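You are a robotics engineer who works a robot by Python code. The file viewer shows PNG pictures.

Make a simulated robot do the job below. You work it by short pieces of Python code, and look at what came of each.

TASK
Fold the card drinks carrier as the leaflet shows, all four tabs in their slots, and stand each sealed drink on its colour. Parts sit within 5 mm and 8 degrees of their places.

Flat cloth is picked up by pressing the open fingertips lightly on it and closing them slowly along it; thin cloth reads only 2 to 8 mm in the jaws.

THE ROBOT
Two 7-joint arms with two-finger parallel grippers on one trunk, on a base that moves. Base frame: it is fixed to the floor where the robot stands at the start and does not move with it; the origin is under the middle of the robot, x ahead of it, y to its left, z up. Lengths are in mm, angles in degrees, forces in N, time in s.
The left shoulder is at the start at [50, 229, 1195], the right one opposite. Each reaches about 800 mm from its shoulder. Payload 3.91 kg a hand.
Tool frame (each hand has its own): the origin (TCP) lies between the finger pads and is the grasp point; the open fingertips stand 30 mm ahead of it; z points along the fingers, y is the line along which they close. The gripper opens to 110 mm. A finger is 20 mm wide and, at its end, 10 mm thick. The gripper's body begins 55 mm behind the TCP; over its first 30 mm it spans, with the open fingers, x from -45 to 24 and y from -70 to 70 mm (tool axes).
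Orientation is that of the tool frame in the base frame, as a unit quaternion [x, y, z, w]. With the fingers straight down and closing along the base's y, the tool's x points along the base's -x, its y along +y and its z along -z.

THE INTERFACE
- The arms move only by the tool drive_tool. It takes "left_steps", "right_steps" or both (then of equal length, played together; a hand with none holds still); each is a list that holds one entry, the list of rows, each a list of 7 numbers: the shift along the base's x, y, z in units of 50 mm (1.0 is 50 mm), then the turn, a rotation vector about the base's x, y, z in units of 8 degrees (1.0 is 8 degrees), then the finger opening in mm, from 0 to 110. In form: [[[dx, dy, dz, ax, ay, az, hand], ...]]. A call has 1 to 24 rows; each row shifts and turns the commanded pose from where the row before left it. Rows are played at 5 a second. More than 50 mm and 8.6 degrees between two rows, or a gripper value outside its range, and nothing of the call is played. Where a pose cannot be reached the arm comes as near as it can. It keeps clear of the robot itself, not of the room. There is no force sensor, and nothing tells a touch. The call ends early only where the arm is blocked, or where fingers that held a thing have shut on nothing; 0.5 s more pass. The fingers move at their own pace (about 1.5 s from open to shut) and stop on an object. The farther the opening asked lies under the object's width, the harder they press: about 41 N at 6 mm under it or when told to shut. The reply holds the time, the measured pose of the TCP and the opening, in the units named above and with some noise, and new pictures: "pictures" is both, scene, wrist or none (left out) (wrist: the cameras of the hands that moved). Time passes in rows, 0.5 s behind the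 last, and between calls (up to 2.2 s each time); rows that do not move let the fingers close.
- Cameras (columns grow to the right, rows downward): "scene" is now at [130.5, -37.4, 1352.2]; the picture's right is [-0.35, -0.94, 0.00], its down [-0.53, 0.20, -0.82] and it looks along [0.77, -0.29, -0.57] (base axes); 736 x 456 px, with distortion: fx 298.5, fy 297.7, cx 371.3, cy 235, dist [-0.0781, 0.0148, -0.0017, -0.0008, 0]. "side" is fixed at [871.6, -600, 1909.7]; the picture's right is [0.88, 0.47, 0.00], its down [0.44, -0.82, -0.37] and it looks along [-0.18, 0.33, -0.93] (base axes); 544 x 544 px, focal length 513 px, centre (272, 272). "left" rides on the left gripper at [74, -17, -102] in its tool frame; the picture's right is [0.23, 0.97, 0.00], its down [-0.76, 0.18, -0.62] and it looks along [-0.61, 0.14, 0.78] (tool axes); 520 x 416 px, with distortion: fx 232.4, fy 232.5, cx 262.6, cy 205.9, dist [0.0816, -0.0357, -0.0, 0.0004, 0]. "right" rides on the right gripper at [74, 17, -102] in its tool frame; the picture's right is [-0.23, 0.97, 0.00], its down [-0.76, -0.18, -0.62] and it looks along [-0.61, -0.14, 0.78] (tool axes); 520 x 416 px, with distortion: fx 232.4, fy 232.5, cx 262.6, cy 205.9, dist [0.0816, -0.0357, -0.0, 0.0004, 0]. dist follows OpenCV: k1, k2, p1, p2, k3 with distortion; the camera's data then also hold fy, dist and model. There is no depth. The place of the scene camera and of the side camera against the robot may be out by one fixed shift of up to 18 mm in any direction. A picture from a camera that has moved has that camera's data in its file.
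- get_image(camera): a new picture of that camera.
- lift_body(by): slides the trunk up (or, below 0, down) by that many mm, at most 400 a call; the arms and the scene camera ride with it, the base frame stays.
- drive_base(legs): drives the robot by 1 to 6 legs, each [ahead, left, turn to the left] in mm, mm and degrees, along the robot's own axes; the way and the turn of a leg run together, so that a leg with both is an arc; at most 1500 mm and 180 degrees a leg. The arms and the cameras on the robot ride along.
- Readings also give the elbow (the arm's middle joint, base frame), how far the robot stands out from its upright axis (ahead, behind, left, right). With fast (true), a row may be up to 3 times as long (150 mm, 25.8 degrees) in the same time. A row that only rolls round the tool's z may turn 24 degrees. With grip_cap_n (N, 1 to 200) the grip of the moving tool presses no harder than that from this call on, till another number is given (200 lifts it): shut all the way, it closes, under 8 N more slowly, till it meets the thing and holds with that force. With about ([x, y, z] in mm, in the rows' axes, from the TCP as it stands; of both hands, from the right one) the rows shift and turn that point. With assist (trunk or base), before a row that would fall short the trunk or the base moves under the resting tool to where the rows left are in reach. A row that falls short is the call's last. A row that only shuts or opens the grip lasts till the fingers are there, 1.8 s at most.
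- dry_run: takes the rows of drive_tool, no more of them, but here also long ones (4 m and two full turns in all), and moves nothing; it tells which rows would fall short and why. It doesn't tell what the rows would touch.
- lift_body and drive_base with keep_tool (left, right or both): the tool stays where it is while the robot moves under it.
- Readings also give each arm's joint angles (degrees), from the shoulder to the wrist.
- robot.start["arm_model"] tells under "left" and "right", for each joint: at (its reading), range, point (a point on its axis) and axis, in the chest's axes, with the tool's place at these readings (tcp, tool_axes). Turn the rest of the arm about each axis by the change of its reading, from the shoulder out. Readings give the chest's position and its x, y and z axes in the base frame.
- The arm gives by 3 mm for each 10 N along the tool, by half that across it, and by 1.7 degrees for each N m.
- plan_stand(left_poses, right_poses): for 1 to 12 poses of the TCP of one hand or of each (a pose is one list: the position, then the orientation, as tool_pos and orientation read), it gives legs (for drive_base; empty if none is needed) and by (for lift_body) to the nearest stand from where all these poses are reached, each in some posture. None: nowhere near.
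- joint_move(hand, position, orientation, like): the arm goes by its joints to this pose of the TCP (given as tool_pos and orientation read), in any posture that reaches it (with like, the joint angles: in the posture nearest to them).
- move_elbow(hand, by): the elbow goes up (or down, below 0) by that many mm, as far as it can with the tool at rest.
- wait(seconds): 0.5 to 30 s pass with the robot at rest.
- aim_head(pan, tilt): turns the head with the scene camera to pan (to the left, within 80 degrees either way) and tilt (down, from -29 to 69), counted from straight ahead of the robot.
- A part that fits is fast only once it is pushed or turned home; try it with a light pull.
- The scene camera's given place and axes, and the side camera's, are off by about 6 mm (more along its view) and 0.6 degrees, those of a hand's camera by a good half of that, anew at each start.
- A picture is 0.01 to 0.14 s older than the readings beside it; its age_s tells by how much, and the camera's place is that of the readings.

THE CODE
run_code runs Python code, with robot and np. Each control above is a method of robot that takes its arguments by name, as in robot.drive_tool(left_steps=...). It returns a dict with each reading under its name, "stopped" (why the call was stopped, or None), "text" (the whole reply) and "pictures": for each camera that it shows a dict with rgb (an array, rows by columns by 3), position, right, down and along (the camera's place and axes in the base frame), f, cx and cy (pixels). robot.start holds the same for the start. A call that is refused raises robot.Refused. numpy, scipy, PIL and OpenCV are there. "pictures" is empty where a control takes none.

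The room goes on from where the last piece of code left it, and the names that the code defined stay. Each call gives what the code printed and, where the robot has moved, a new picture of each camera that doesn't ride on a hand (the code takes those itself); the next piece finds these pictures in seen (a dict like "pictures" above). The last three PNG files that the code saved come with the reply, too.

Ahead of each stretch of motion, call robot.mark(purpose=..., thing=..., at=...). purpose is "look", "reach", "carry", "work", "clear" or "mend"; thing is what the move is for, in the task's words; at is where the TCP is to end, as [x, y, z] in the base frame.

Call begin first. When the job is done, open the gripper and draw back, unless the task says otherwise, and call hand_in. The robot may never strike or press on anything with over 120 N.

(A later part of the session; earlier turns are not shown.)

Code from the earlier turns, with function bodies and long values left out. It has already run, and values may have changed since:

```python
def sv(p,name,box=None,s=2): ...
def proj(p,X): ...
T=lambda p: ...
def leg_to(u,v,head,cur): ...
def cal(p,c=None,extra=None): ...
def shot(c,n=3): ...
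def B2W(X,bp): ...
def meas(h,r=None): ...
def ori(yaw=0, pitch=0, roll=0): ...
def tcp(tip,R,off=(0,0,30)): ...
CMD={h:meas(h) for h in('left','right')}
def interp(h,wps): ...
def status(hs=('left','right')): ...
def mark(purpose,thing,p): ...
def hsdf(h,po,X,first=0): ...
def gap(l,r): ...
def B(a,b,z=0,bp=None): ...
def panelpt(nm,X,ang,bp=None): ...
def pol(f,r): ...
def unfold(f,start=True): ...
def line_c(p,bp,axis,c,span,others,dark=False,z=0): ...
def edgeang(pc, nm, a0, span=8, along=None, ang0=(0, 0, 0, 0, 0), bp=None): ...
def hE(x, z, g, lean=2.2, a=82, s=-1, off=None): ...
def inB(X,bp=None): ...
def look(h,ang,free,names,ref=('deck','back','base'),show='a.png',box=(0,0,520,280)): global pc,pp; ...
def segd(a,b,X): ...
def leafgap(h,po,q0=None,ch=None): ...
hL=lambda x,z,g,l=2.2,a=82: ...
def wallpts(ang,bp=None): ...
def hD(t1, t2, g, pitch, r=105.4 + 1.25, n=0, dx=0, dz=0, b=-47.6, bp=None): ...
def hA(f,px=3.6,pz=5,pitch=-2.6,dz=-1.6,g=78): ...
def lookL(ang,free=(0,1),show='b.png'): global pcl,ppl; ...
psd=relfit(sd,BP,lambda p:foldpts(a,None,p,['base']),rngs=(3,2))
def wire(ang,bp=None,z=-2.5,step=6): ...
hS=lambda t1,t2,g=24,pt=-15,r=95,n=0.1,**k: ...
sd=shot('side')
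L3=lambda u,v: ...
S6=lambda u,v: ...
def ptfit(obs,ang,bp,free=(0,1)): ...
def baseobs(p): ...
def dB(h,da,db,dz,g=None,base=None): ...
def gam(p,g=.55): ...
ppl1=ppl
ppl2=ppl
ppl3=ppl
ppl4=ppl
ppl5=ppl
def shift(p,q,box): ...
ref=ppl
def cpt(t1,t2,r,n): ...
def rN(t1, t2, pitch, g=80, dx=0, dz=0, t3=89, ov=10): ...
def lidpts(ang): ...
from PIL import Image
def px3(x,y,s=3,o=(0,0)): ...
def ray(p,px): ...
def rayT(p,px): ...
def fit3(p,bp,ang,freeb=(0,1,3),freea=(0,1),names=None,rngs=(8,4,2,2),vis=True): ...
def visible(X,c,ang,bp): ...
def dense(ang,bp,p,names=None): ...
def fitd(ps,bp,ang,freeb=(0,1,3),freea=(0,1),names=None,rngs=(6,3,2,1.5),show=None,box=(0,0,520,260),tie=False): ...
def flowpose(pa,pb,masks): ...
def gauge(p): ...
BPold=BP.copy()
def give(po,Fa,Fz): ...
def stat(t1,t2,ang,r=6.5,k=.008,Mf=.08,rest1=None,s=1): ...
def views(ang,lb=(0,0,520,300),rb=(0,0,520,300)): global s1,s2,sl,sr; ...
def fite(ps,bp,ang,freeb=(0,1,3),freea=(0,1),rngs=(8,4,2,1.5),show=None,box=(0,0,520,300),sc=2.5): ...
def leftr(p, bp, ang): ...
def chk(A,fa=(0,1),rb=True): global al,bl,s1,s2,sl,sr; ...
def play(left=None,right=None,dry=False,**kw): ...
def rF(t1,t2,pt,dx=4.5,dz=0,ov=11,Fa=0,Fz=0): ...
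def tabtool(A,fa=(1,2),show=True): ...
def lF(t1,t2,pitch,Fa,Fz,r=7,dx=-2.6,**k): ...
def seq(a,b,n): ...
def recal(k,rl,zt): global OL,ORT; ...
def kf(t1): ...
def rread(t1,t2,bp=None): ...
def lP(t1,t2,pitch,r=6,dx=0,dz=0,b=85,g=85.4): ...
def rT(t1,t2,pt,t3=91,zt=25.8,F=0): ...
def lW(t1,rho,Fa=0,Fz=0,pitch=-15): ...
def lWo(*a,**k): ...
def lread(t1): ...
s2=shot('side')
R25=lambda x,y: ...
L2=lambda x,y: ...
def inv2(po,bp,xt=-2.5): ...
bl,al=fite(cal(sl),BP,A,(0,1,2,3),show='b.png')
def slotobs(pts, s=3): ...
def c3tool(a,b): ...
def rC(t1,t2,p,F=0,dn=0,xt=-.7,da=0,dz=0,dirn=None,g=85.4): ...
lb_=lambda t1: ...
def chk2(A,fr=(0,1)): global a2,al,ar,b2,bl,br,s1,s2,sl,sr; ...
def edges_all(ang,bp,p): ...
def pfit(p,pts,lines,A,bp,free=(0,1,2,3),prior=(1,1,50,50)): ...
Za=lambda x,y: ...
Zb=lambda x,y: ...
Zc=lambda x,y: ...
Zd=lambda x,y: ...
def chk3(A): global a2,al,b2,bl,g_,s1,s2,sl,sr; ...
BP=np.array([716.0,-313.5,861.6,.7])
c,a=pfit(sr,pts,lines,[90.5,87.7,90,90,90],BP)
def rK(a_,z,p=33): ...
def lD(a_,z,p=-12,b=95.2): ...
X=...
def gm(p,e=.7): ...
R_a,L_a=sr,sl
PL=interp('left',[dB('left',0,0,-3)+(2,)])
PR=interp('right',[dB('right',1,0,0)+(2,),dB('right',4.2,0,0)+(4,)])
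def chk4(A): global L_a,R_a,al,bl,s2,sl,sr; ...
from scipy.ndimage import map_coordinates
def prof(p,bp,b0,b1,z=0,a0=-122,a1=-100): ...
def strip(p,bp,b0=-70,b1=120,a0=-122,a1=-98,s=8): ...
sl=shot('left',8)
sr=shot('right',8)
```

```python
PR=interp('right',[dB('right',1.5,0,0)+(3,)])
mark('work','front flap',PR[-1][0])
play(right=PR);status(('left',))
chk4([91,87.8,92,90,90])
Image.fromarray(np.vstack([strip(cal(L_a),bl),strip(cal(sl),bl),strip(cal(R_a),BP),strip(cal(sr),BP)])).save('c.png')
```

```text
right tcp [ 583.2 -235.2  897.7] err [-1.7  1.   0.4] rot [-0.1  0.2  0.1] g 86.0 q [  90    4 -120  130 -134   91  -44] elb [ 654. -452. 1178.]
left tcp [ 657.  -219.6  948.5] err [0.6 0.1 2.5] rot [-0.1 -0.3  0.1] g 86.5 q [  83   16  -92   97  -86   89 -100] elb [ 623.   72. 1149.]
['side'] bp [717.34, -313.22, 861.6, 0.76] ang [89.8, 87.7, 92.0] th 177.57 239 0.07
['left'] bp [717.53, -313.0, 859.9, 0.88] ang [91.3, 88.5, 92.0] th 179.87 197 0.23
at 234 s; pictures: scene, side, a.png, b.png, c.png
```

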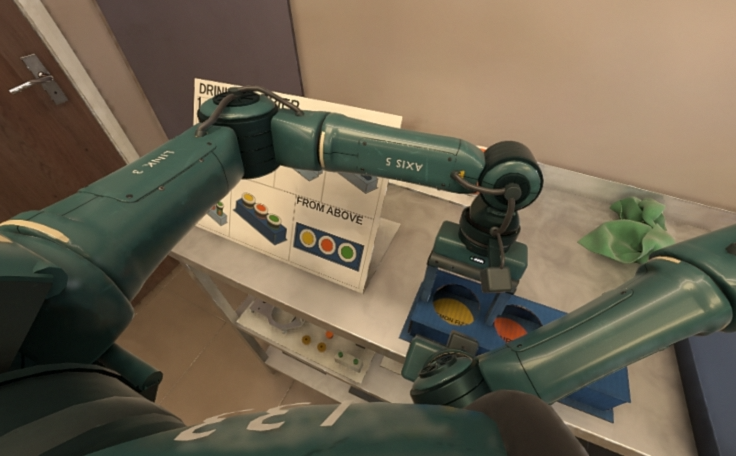

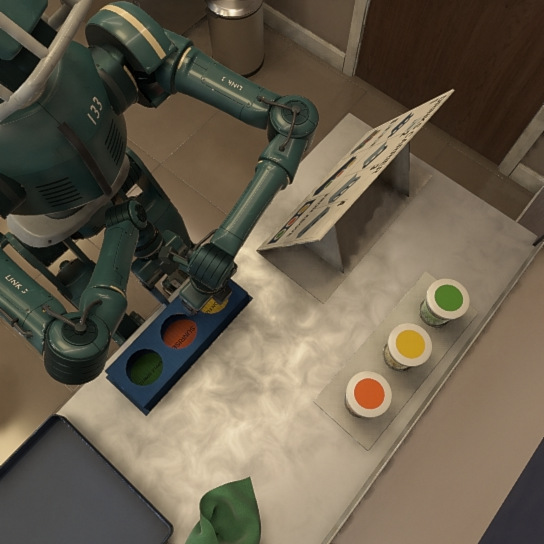

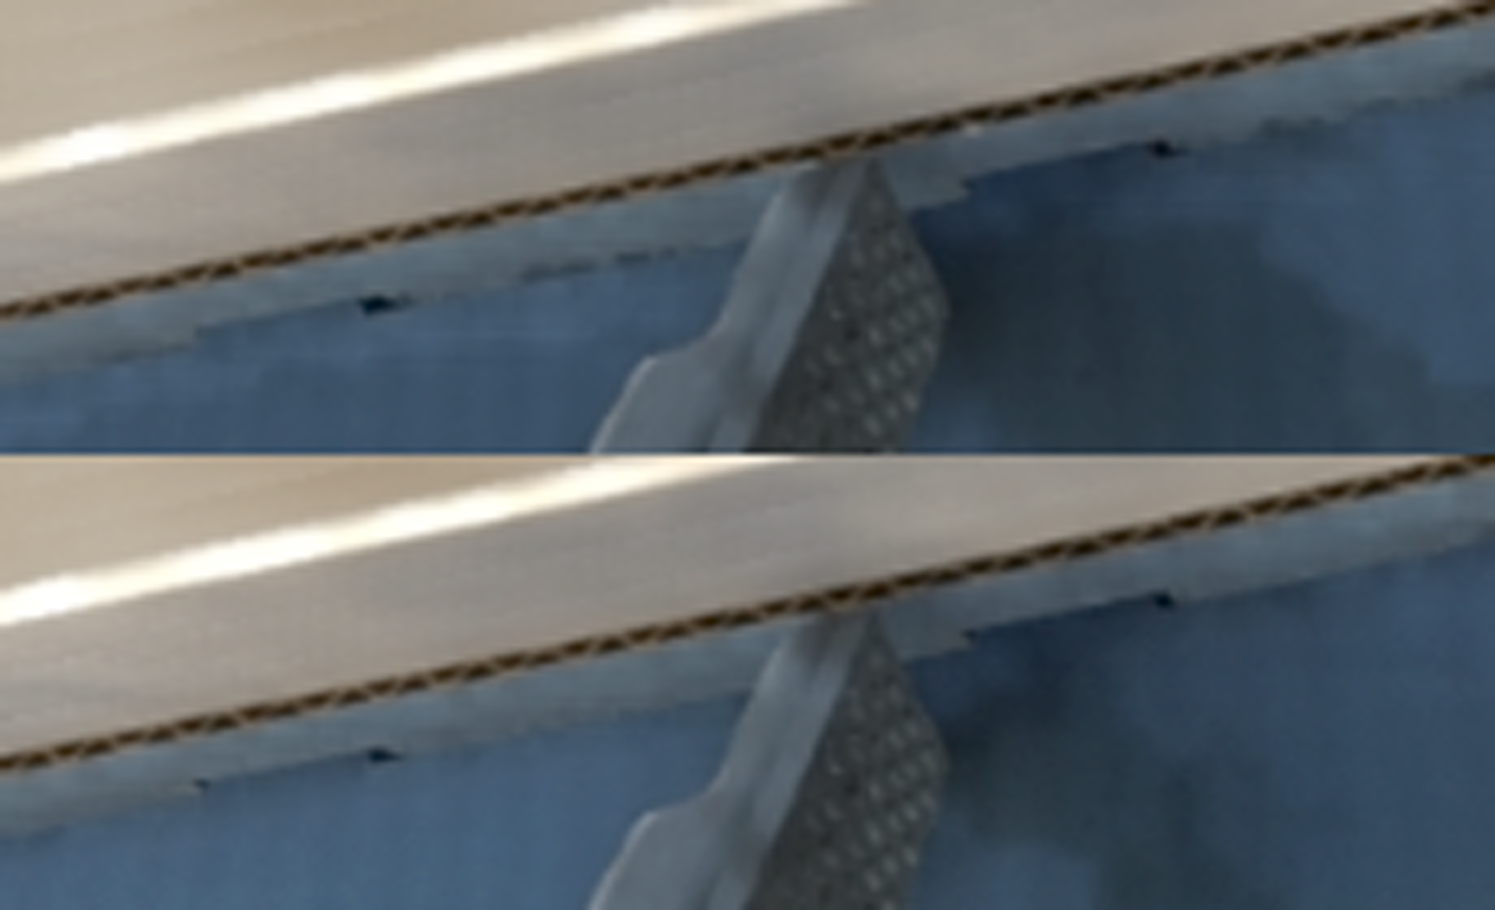

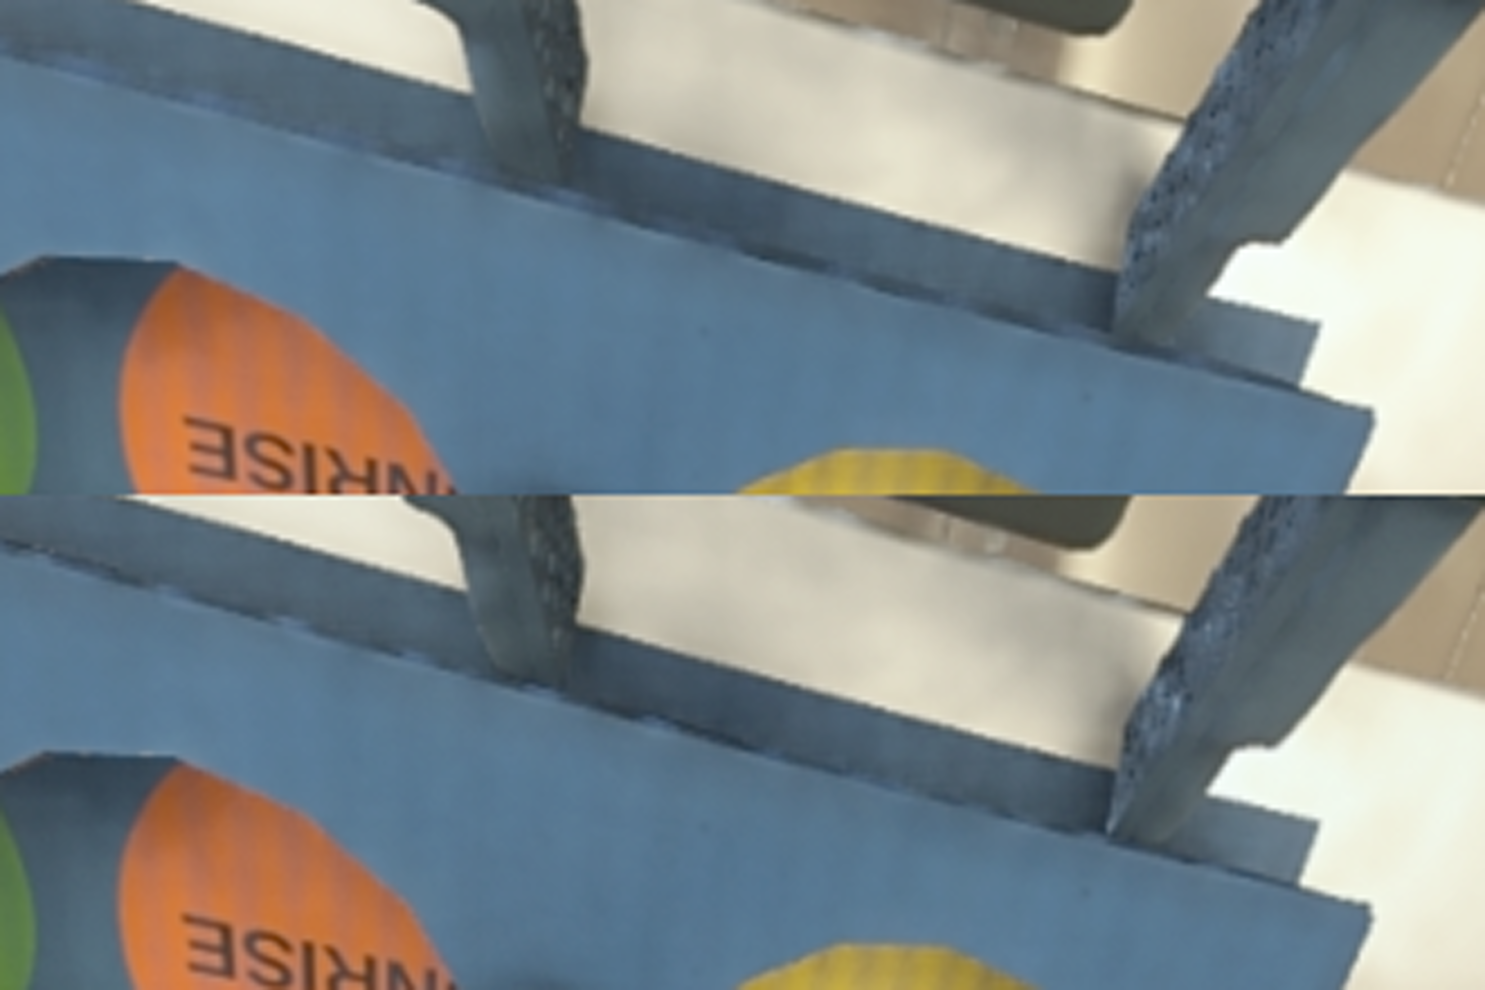

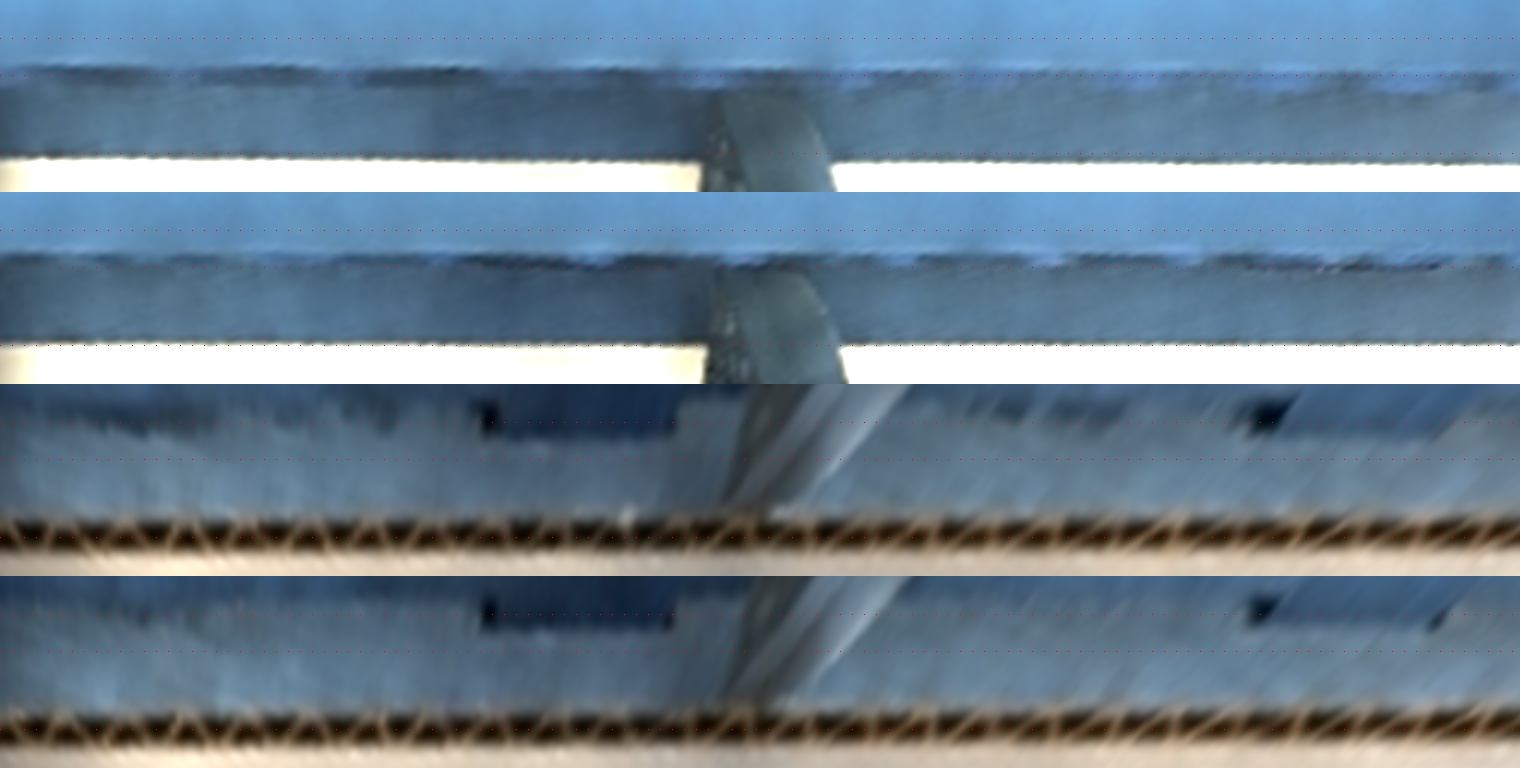

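```python
PL=interp('left',[dB('left',0,0,-8)+(4,)]);PR=interp('right',[dB('right',-.5,0,-2.2)+(4,)])
mark('work','four tabs',PL[-1][0])
play(left=PL,right=PR)
chk4([91.5,88,92,90,90])
Image.fromarray(np.vstack([strip(cal(L_a),bl),strip(cal(sl),bl),strip(cal(R_a),BP,a1=-92),strip(cal(sr),BP,a1=-92)])).save('c.png')
```

```text
left tcp [ 656.9 -220.3  951. ] err [ 0.4 -0.6 13. ] rot [-0.1 -0.3  0.1] g 86.5 q [  83   16  -92   97  -86   89 -100] elb [ 622.   74. 1153.]
right tcp [ 583.  -235.2  895.6] err [-1.4  1.1  0.5] rot [-0.1 -0.1  0.2] g 86.0 q [  89    3 -120  129 -134   91  -44] elb [ 656. -452. 1175.]
['side'] bp [717.52, -313.19, 861.6, 0.75] ang [90.0, 87.9, 92.0] th 177.88 239 0.06
['left'] bp [717.55, -312.96, 860.2, 0.85] ang [91.3, 88.8, 92.0] th 180.12 183 0.24
at 235 s; pictures: scene, side, a.png, b.png, c.png
```

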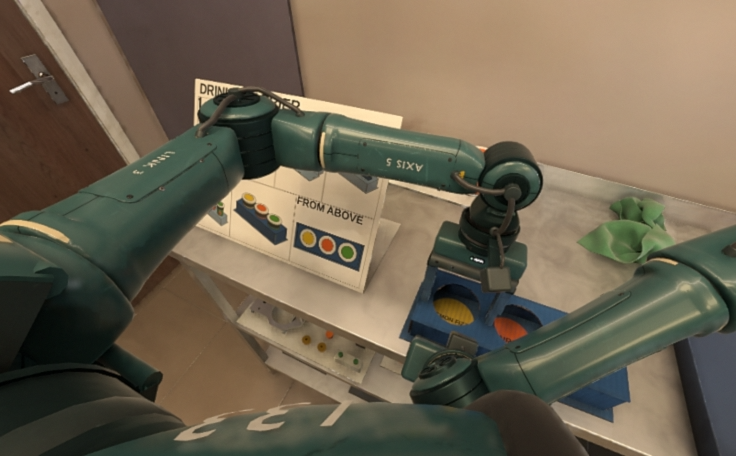

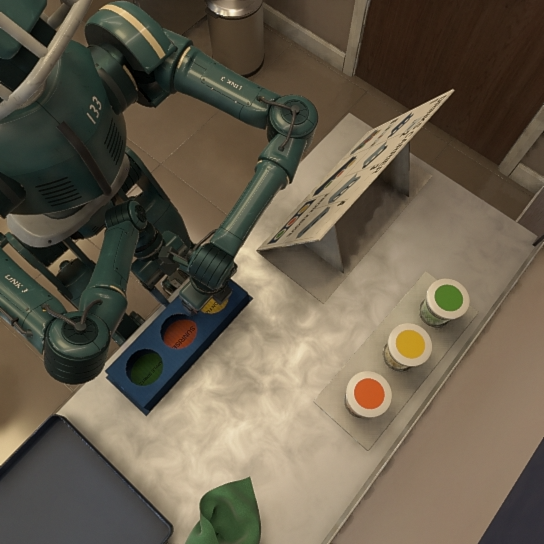

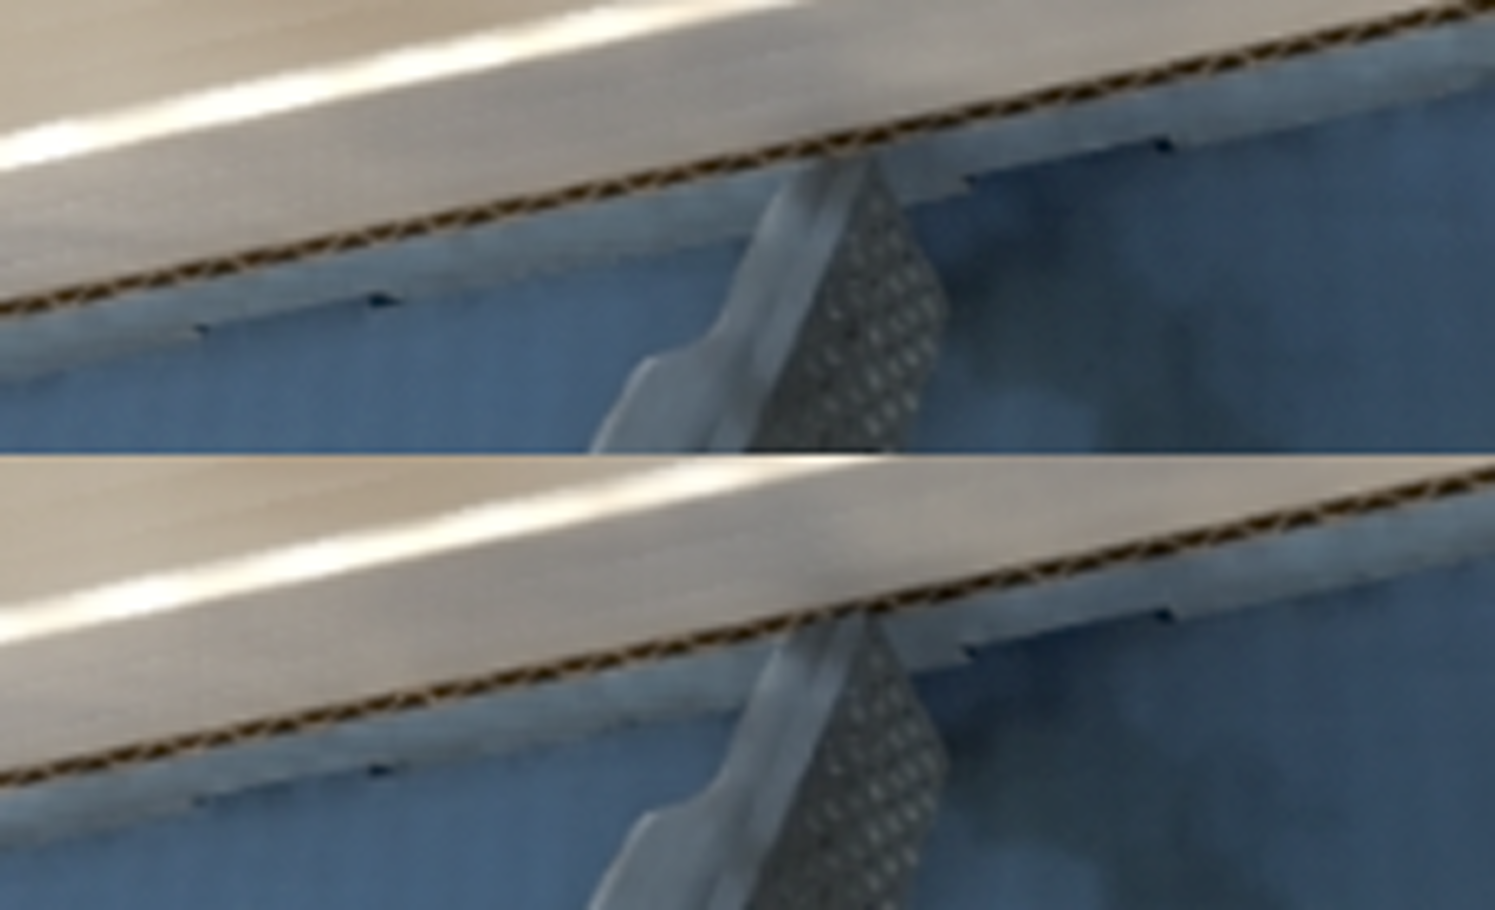

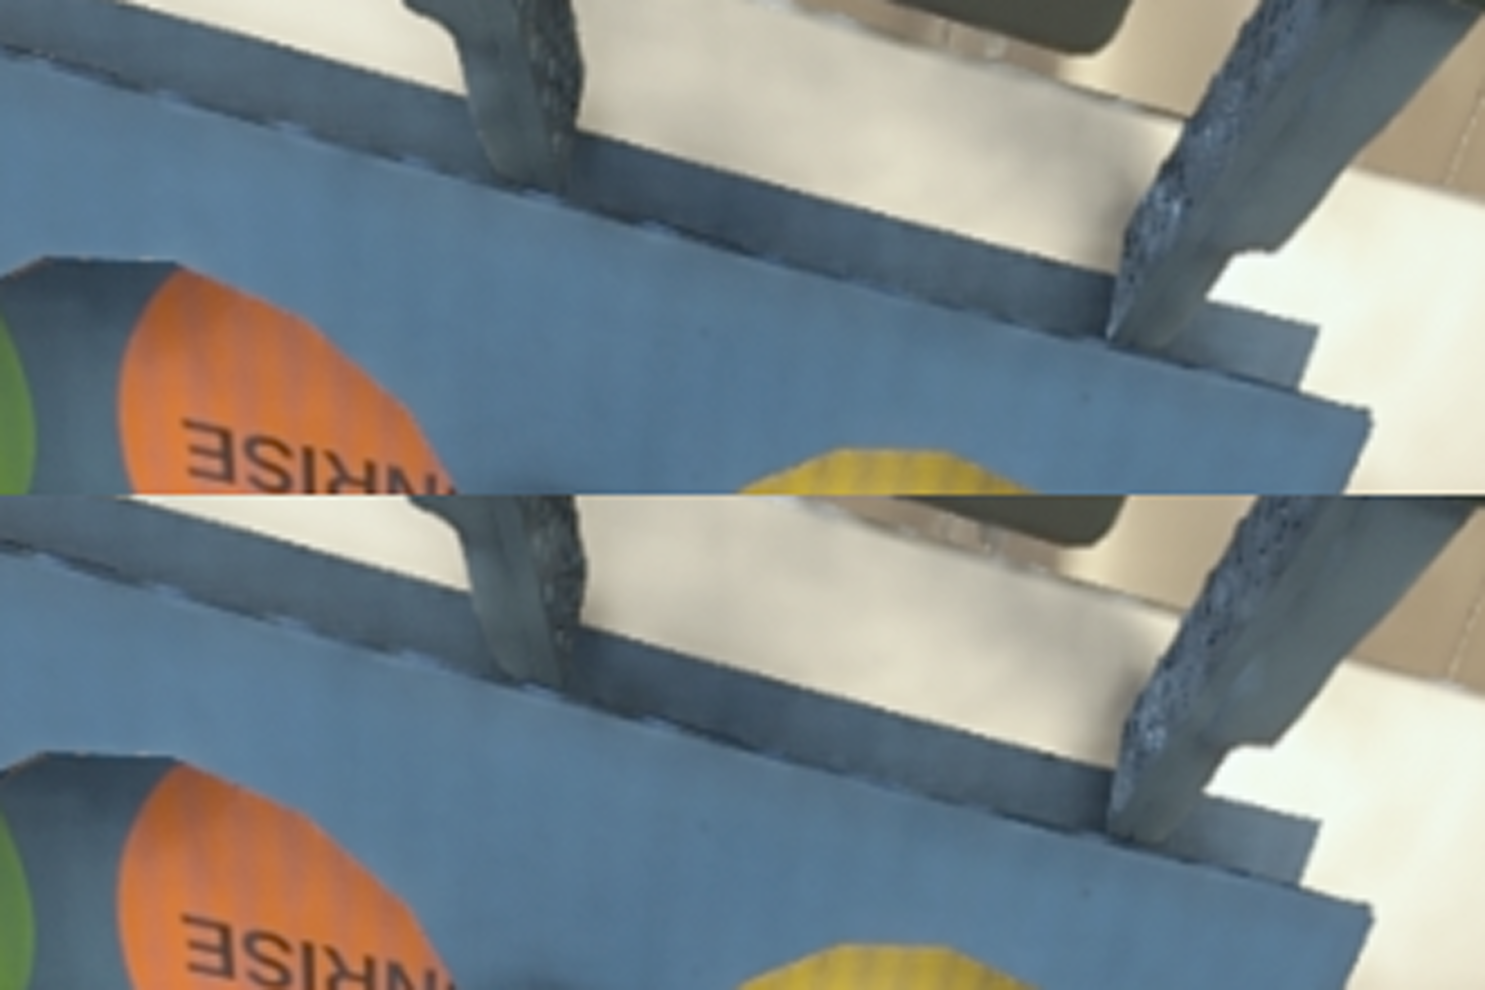

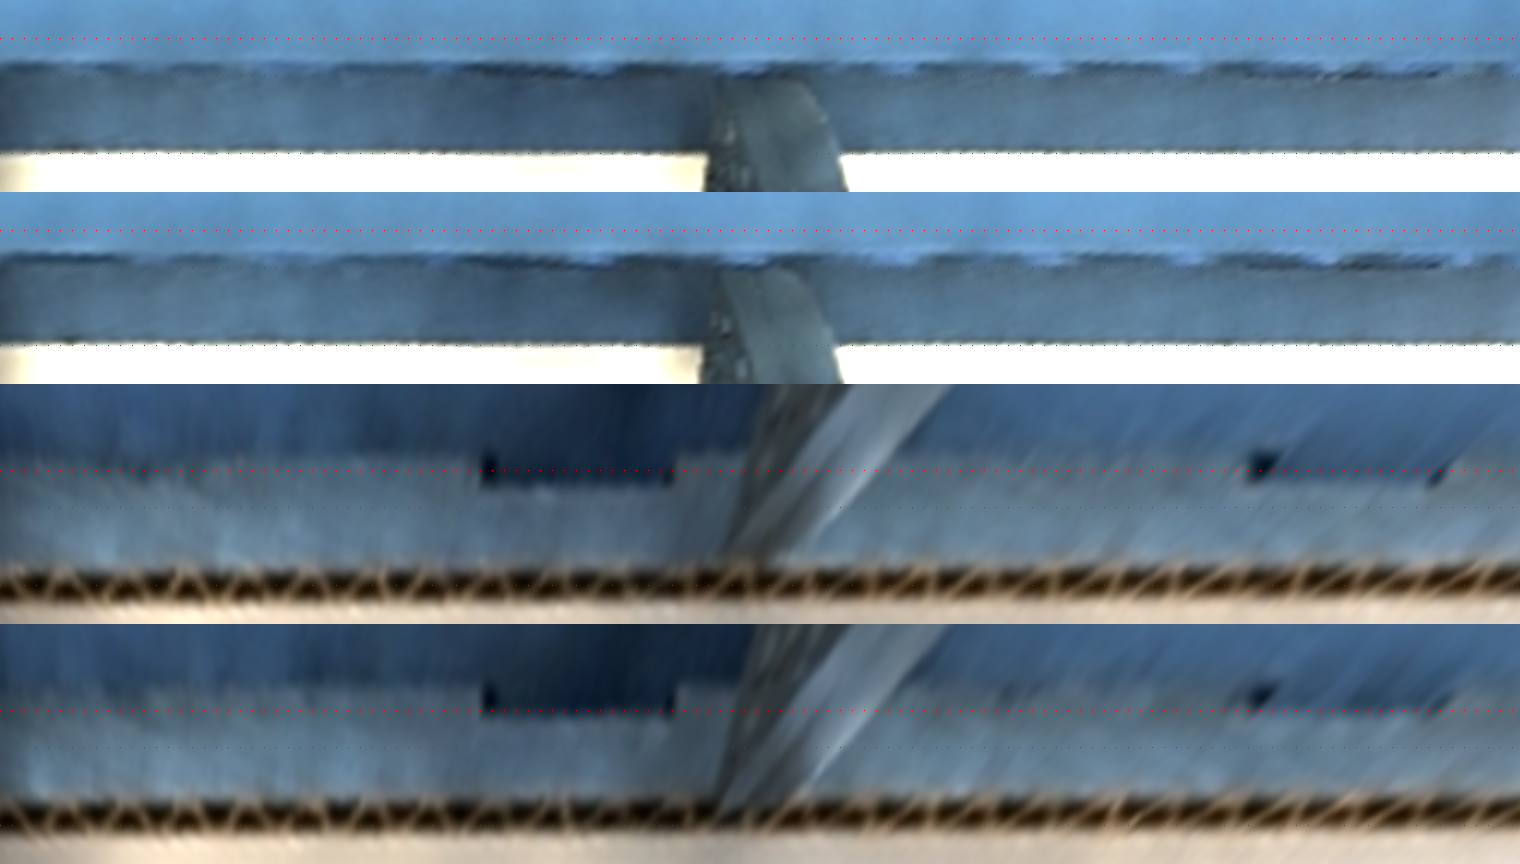

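```python
def walk(o,nm,d=0):
    if isinstance(o,dict) and 'rgb' in o and 'position' in o: yield nm,o
    elif isinstance(o,(list,tuple)) and d<2 and len(o)<40:
        for i,x in enumerate(o): yield from walk(x,f'{nm}[{i}]',d+1)
seen_=set()
for k,v in list(globals().items()):
    for nm,o in walk(v,k):
        if id(o['rgb']) in seen_: continue
        seen_.add(id(o['rgb']));print(nm,o.get('cam'),T(np.array(o['position'])).round())
```

```text
c right [ 470. -220.  980.]
pp left [ 505. -356.  920.]
FP[0][0] left [  76.    0. -102.]
FP[1][0] right [  68.   33. -102.]
FP[2][0] scene [ 400. -194. 1328.]
sc scene [ 400. -194. 1328.]
pr_ right [ 650. -288. 1054.]
pc right [ 659. -286. 1057.]
pc2 left [ 654. -325.  921.]
r0 right [ 648. -289. 1046.]
ppl left [ 634. -235. 1054.]
sd side [ 984. -389. 1910.]
psd side [ 987. -396. 1914.]
psc scene [ 400. -197. 1329.]
obs[0][0] left [ 453. -263.  955.]
ppl1 left [ 453. -263.  955.]
ppl2 left [ 453. -263.  955.]
ppl3 left [ 454. -264.  955.]
ppl4 left [ 453. -264.  955.]
ppl5 left [ 454. -262.  956.]
ref left [ 454. -262.  955.]
s1 scene [ 400. -194. 1323.]
s2 side [ 984. -389. 1910.]
s3 left [ 453. -262.  955.]
SC0 scene [ 398. -194. 1329.]
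r1 right [ 645. -289. 1046.]
l_1 left [ 629. -236. 1044.]
r2 right [ 644. -288. 1052.]
l_2 left [ 628. -236. 1044.]
r3 right [ 645. -288. 1052.]
l_3 left [ 630. -236. 1050.]
r4 right [ 645. -288. 1052.]
sl left [ 606. -239. 1065.]
sr right [ 466. -220.  941.]
sl0 left [ 615. -238. 1023.]
R_a right [ 465. -220.  944.]
L_a left [ 606. -239. 1066.]
at 235 s; pictures: none, as the robot has not moved
```

```python
Image.fromarray(np.vstack([strip(cal(p),BPold,a1=-96,b0=-70,b1=110) for p in(ppl1,ppl2,ppl3,ppl4,ppl5,ref)]+[strip(cal(sr),BP+[4,0,0,0],a1=-96,b0=-70,b1=110)])).save('a.png')
sv(gm(sr),'b.png',(345,115,410,175),16)
for p in (sd,psd):
    try: fite(cal(sd),BPold,[88.4,91.7,89,90,90],rngs=(3,2,1.5))
    except Exception as e: print(e)
```

```text
['side'] bp [713.19, -311.22, 861.6, 1.58] ang [75.8, 87.0, 89.0] th 162.77 357 0.43
['side'] bp [713.19, -311.22, 861.6, 1.58] ang [75.8, 87.0, 89.0] th 162.77 357 0.43
at 235 s; pictures: a.png, b.png
```

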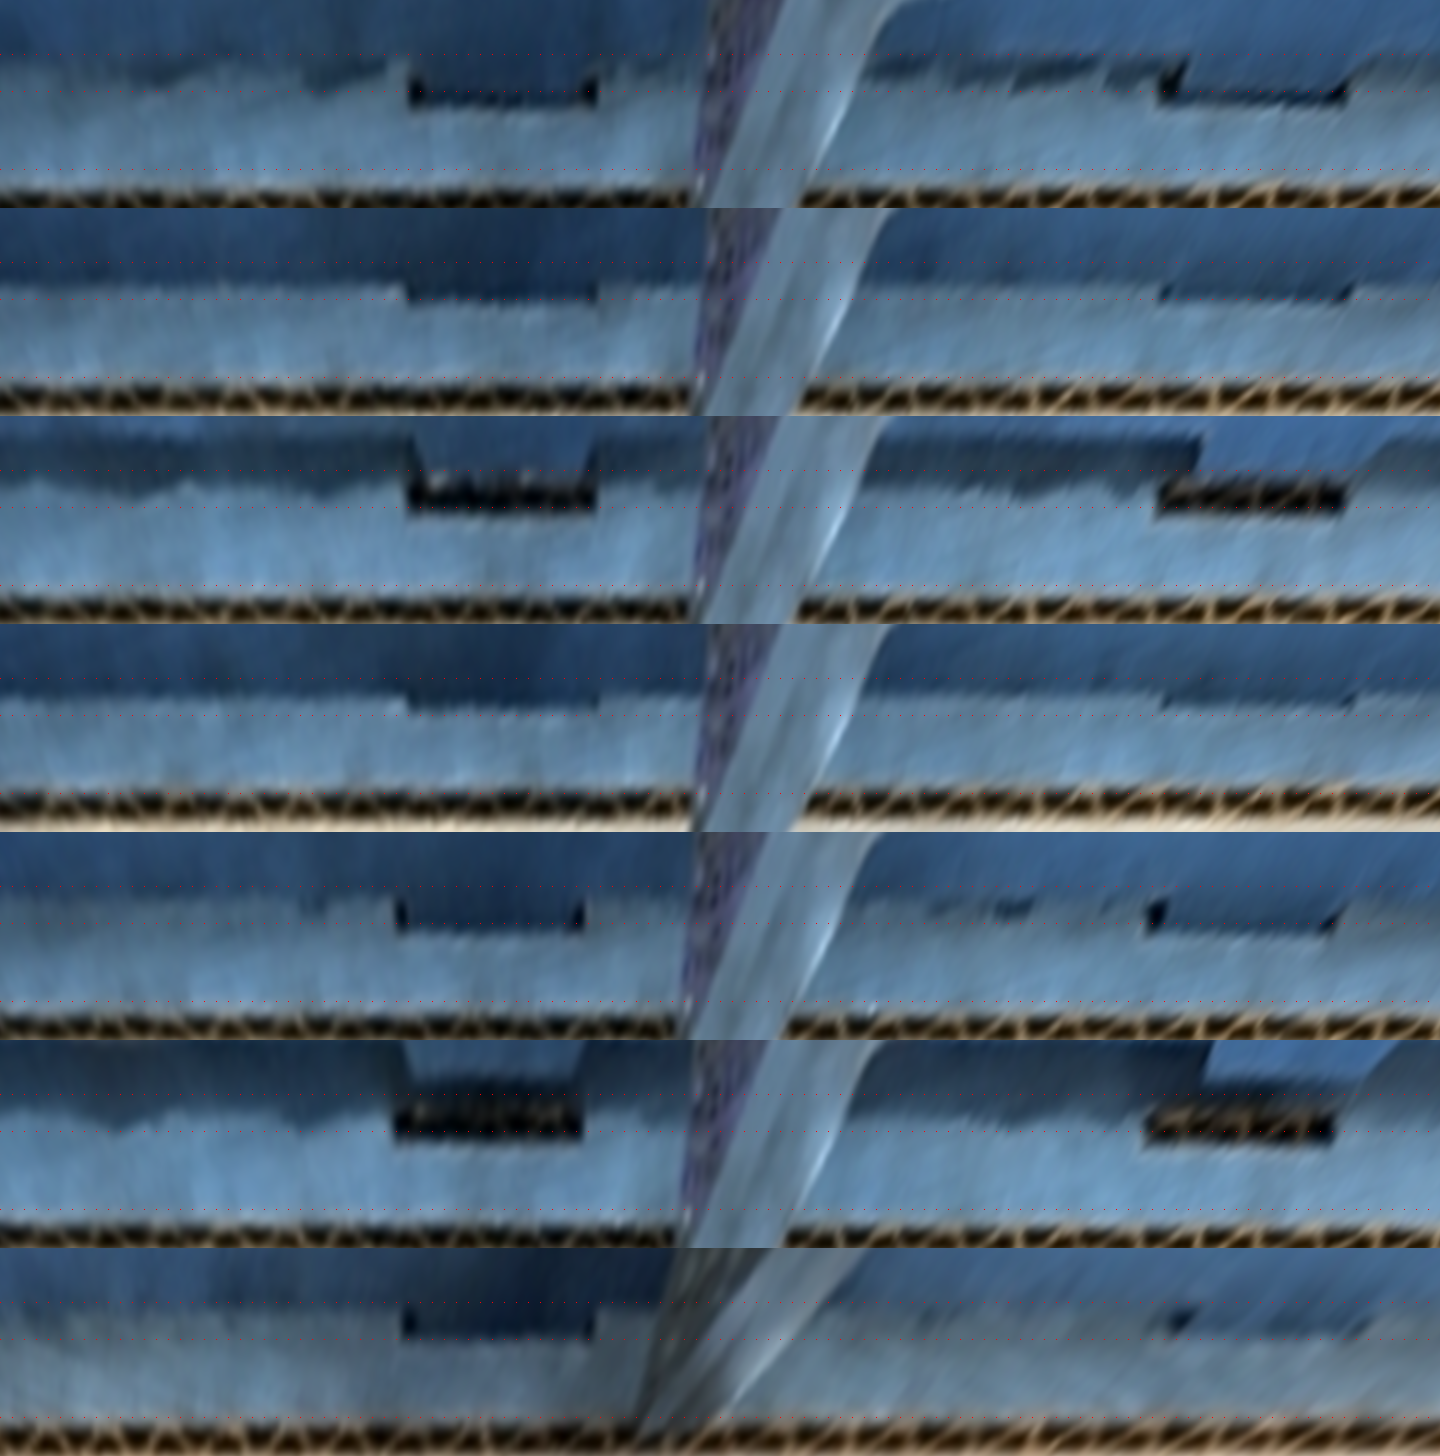

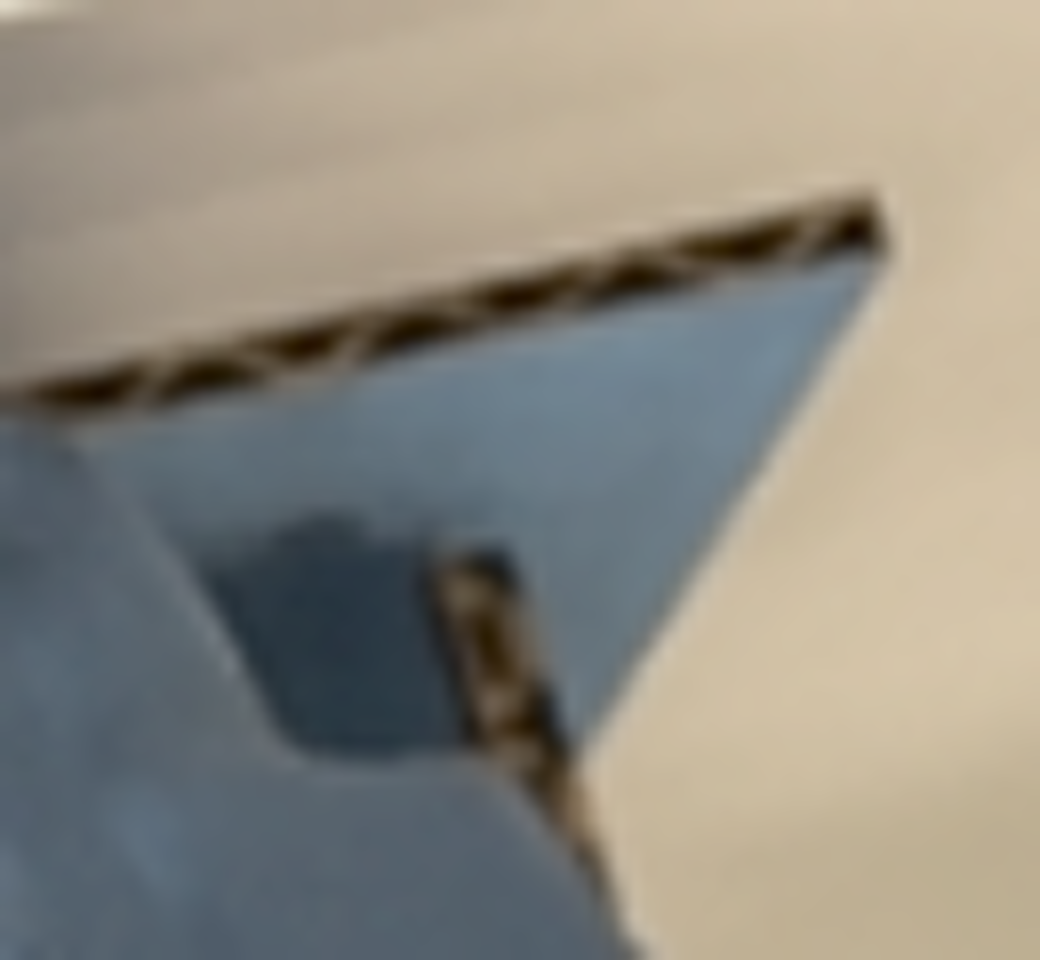

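```python
import inspect
BP=[717.5,-313.1,861.6,0.8]
status()
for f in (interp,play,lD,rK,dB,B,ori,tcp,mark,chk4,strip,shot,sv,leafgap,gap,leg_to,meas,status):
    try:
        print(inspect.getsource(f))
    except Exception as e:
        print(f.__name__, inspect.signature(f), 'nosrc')
pr=shot('right','r0'); pl=shot('left','l0'); ps=shot('scene','s0')
```

```text
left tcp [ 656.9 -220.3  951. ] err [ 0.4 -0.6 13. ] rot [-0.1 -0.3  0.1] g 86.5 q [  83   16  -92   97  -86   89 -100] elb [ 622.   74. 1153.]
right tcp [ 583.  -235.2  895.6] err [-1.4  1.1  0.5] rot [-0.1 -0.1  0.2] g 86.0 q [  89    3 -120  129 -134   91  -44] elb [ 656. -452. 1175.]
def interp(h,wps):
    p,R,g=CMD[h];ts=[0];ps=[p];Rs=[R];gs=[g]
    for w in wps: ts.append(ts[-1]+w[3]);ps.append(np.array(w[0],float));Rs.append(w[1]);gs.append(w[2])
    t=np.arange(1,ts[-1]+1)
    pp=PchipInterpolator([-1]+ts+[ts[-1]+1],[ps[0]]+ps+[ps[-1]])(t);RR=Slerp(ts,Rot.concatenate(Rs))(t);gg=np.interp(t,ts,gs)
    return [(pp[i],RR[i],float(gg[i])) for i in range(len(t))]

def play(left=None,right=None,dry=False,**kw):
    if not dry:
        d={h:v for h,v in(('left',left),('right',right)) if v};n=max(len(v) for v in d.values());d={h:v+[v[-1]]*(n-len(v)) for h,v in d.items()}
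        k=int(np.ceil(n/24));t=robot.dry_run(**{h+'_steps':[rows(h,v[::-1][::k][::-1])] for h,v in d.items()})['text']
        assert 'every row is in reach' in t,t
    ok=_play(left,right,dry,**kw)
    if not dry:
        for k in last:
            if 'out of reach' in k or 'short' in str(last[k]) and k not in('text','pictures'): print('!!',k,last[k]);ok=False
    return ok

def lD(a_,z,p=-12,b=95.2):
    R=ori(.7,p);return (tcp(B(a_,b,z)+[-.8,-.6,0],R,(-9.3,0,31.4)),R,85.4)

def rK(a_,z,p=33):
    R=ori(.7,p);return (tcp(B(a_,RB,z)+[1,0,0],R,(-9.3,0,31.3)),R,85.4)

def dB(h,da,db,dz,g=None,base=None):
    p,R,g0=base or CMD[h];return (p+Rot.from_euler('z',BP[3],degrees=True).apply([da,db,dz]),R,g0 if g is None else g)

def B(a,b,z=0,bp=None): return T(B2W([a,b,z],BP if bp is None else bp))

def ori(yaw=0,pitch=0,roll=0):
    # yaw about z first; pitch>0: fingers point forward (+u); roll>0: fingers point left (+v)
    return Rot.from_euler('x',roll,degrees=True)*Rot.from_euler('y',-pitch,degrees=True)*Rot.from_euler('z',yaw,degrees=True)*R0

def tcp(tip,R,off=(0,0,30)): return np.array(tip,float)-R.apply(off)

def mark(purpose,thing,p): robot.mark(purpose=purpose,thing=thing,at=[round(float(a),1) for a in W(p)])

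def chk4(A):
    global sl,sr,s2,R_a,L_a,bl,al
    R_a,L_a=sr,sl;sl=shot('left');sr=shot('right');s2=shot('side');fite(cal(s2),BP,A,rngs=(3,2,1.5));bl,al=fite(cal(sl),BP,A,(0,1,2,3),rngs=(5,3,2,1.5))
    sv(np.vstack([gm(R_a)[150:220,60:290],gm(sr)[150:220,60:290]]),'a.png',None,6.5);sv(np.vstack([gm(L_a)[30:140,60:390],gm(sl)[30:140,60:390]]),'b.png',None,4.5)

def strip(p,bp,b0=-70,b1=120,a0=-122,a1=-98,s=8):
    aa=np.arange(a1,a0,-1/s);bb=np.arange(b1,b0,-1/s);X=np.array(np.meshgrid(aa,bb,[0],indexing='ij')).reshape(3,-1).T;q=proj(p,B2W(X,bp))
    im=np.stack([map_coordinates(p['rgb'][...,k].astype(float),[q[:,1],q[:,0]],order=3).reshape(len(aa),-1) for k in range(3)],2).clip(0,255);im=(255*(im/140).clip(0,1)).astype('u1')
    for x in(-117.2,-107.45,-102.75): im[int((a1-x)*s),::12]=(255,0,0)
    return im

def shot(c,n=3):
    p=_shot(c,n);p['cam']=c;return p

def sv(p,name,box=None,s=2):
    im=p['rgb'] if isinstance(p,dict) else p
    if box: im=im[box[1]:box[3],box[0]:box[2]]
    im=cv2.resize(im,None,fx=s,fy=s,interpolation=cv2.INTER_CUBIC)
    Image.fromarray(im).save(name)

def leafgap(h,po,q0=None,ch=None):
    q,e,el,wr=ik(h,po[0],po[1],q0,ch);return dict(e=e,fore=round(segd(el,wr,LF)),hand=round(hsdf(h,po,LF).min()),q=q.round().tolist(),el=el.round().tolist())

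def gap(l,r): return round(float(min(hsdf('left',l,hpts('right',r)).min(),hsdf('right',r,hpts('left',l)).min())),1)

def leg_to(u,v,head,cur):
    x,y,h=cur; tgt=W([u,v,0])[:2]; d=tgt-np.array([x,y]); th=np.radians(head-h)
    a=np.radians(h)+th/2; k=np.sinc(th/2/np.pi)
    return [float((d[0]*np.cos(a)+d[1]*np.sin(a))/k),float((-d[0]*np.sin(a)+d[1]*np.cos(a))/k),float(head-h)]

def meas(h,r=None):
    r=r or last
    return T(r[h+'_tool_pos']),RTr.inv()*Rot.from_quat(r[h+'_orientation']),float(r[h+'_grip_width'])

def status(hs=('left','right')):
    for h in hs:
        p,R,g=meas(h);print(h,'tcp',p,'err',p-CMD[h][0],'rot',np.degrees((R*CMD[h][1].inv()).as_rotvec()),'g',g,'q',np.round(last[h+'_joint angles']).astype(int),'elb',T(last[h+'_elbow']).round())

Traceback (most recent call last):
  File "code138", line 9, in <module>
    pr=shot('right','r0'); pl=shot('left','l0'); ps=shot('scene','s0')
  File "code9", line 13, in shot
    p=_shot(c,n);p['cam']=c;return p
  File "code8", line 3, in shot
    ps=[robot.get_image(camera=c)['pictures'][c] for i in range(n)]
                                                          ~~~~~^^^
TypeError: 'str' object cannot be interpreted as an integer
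at 235 s; pictures: none, as the robot has not moved
```

```python
pr=shot('right'); pl=shot('left'); ps=shot('scene'); pd=shot('side')
sv(np.hstack([gm(pl),gm(pr)]),'a.png',None,1.6); sv(ps,'b.png',None,2); sv(pd,'c.png',None,2)
```

```text
at 235 s; pictures: a.png, b.png, c.png
```

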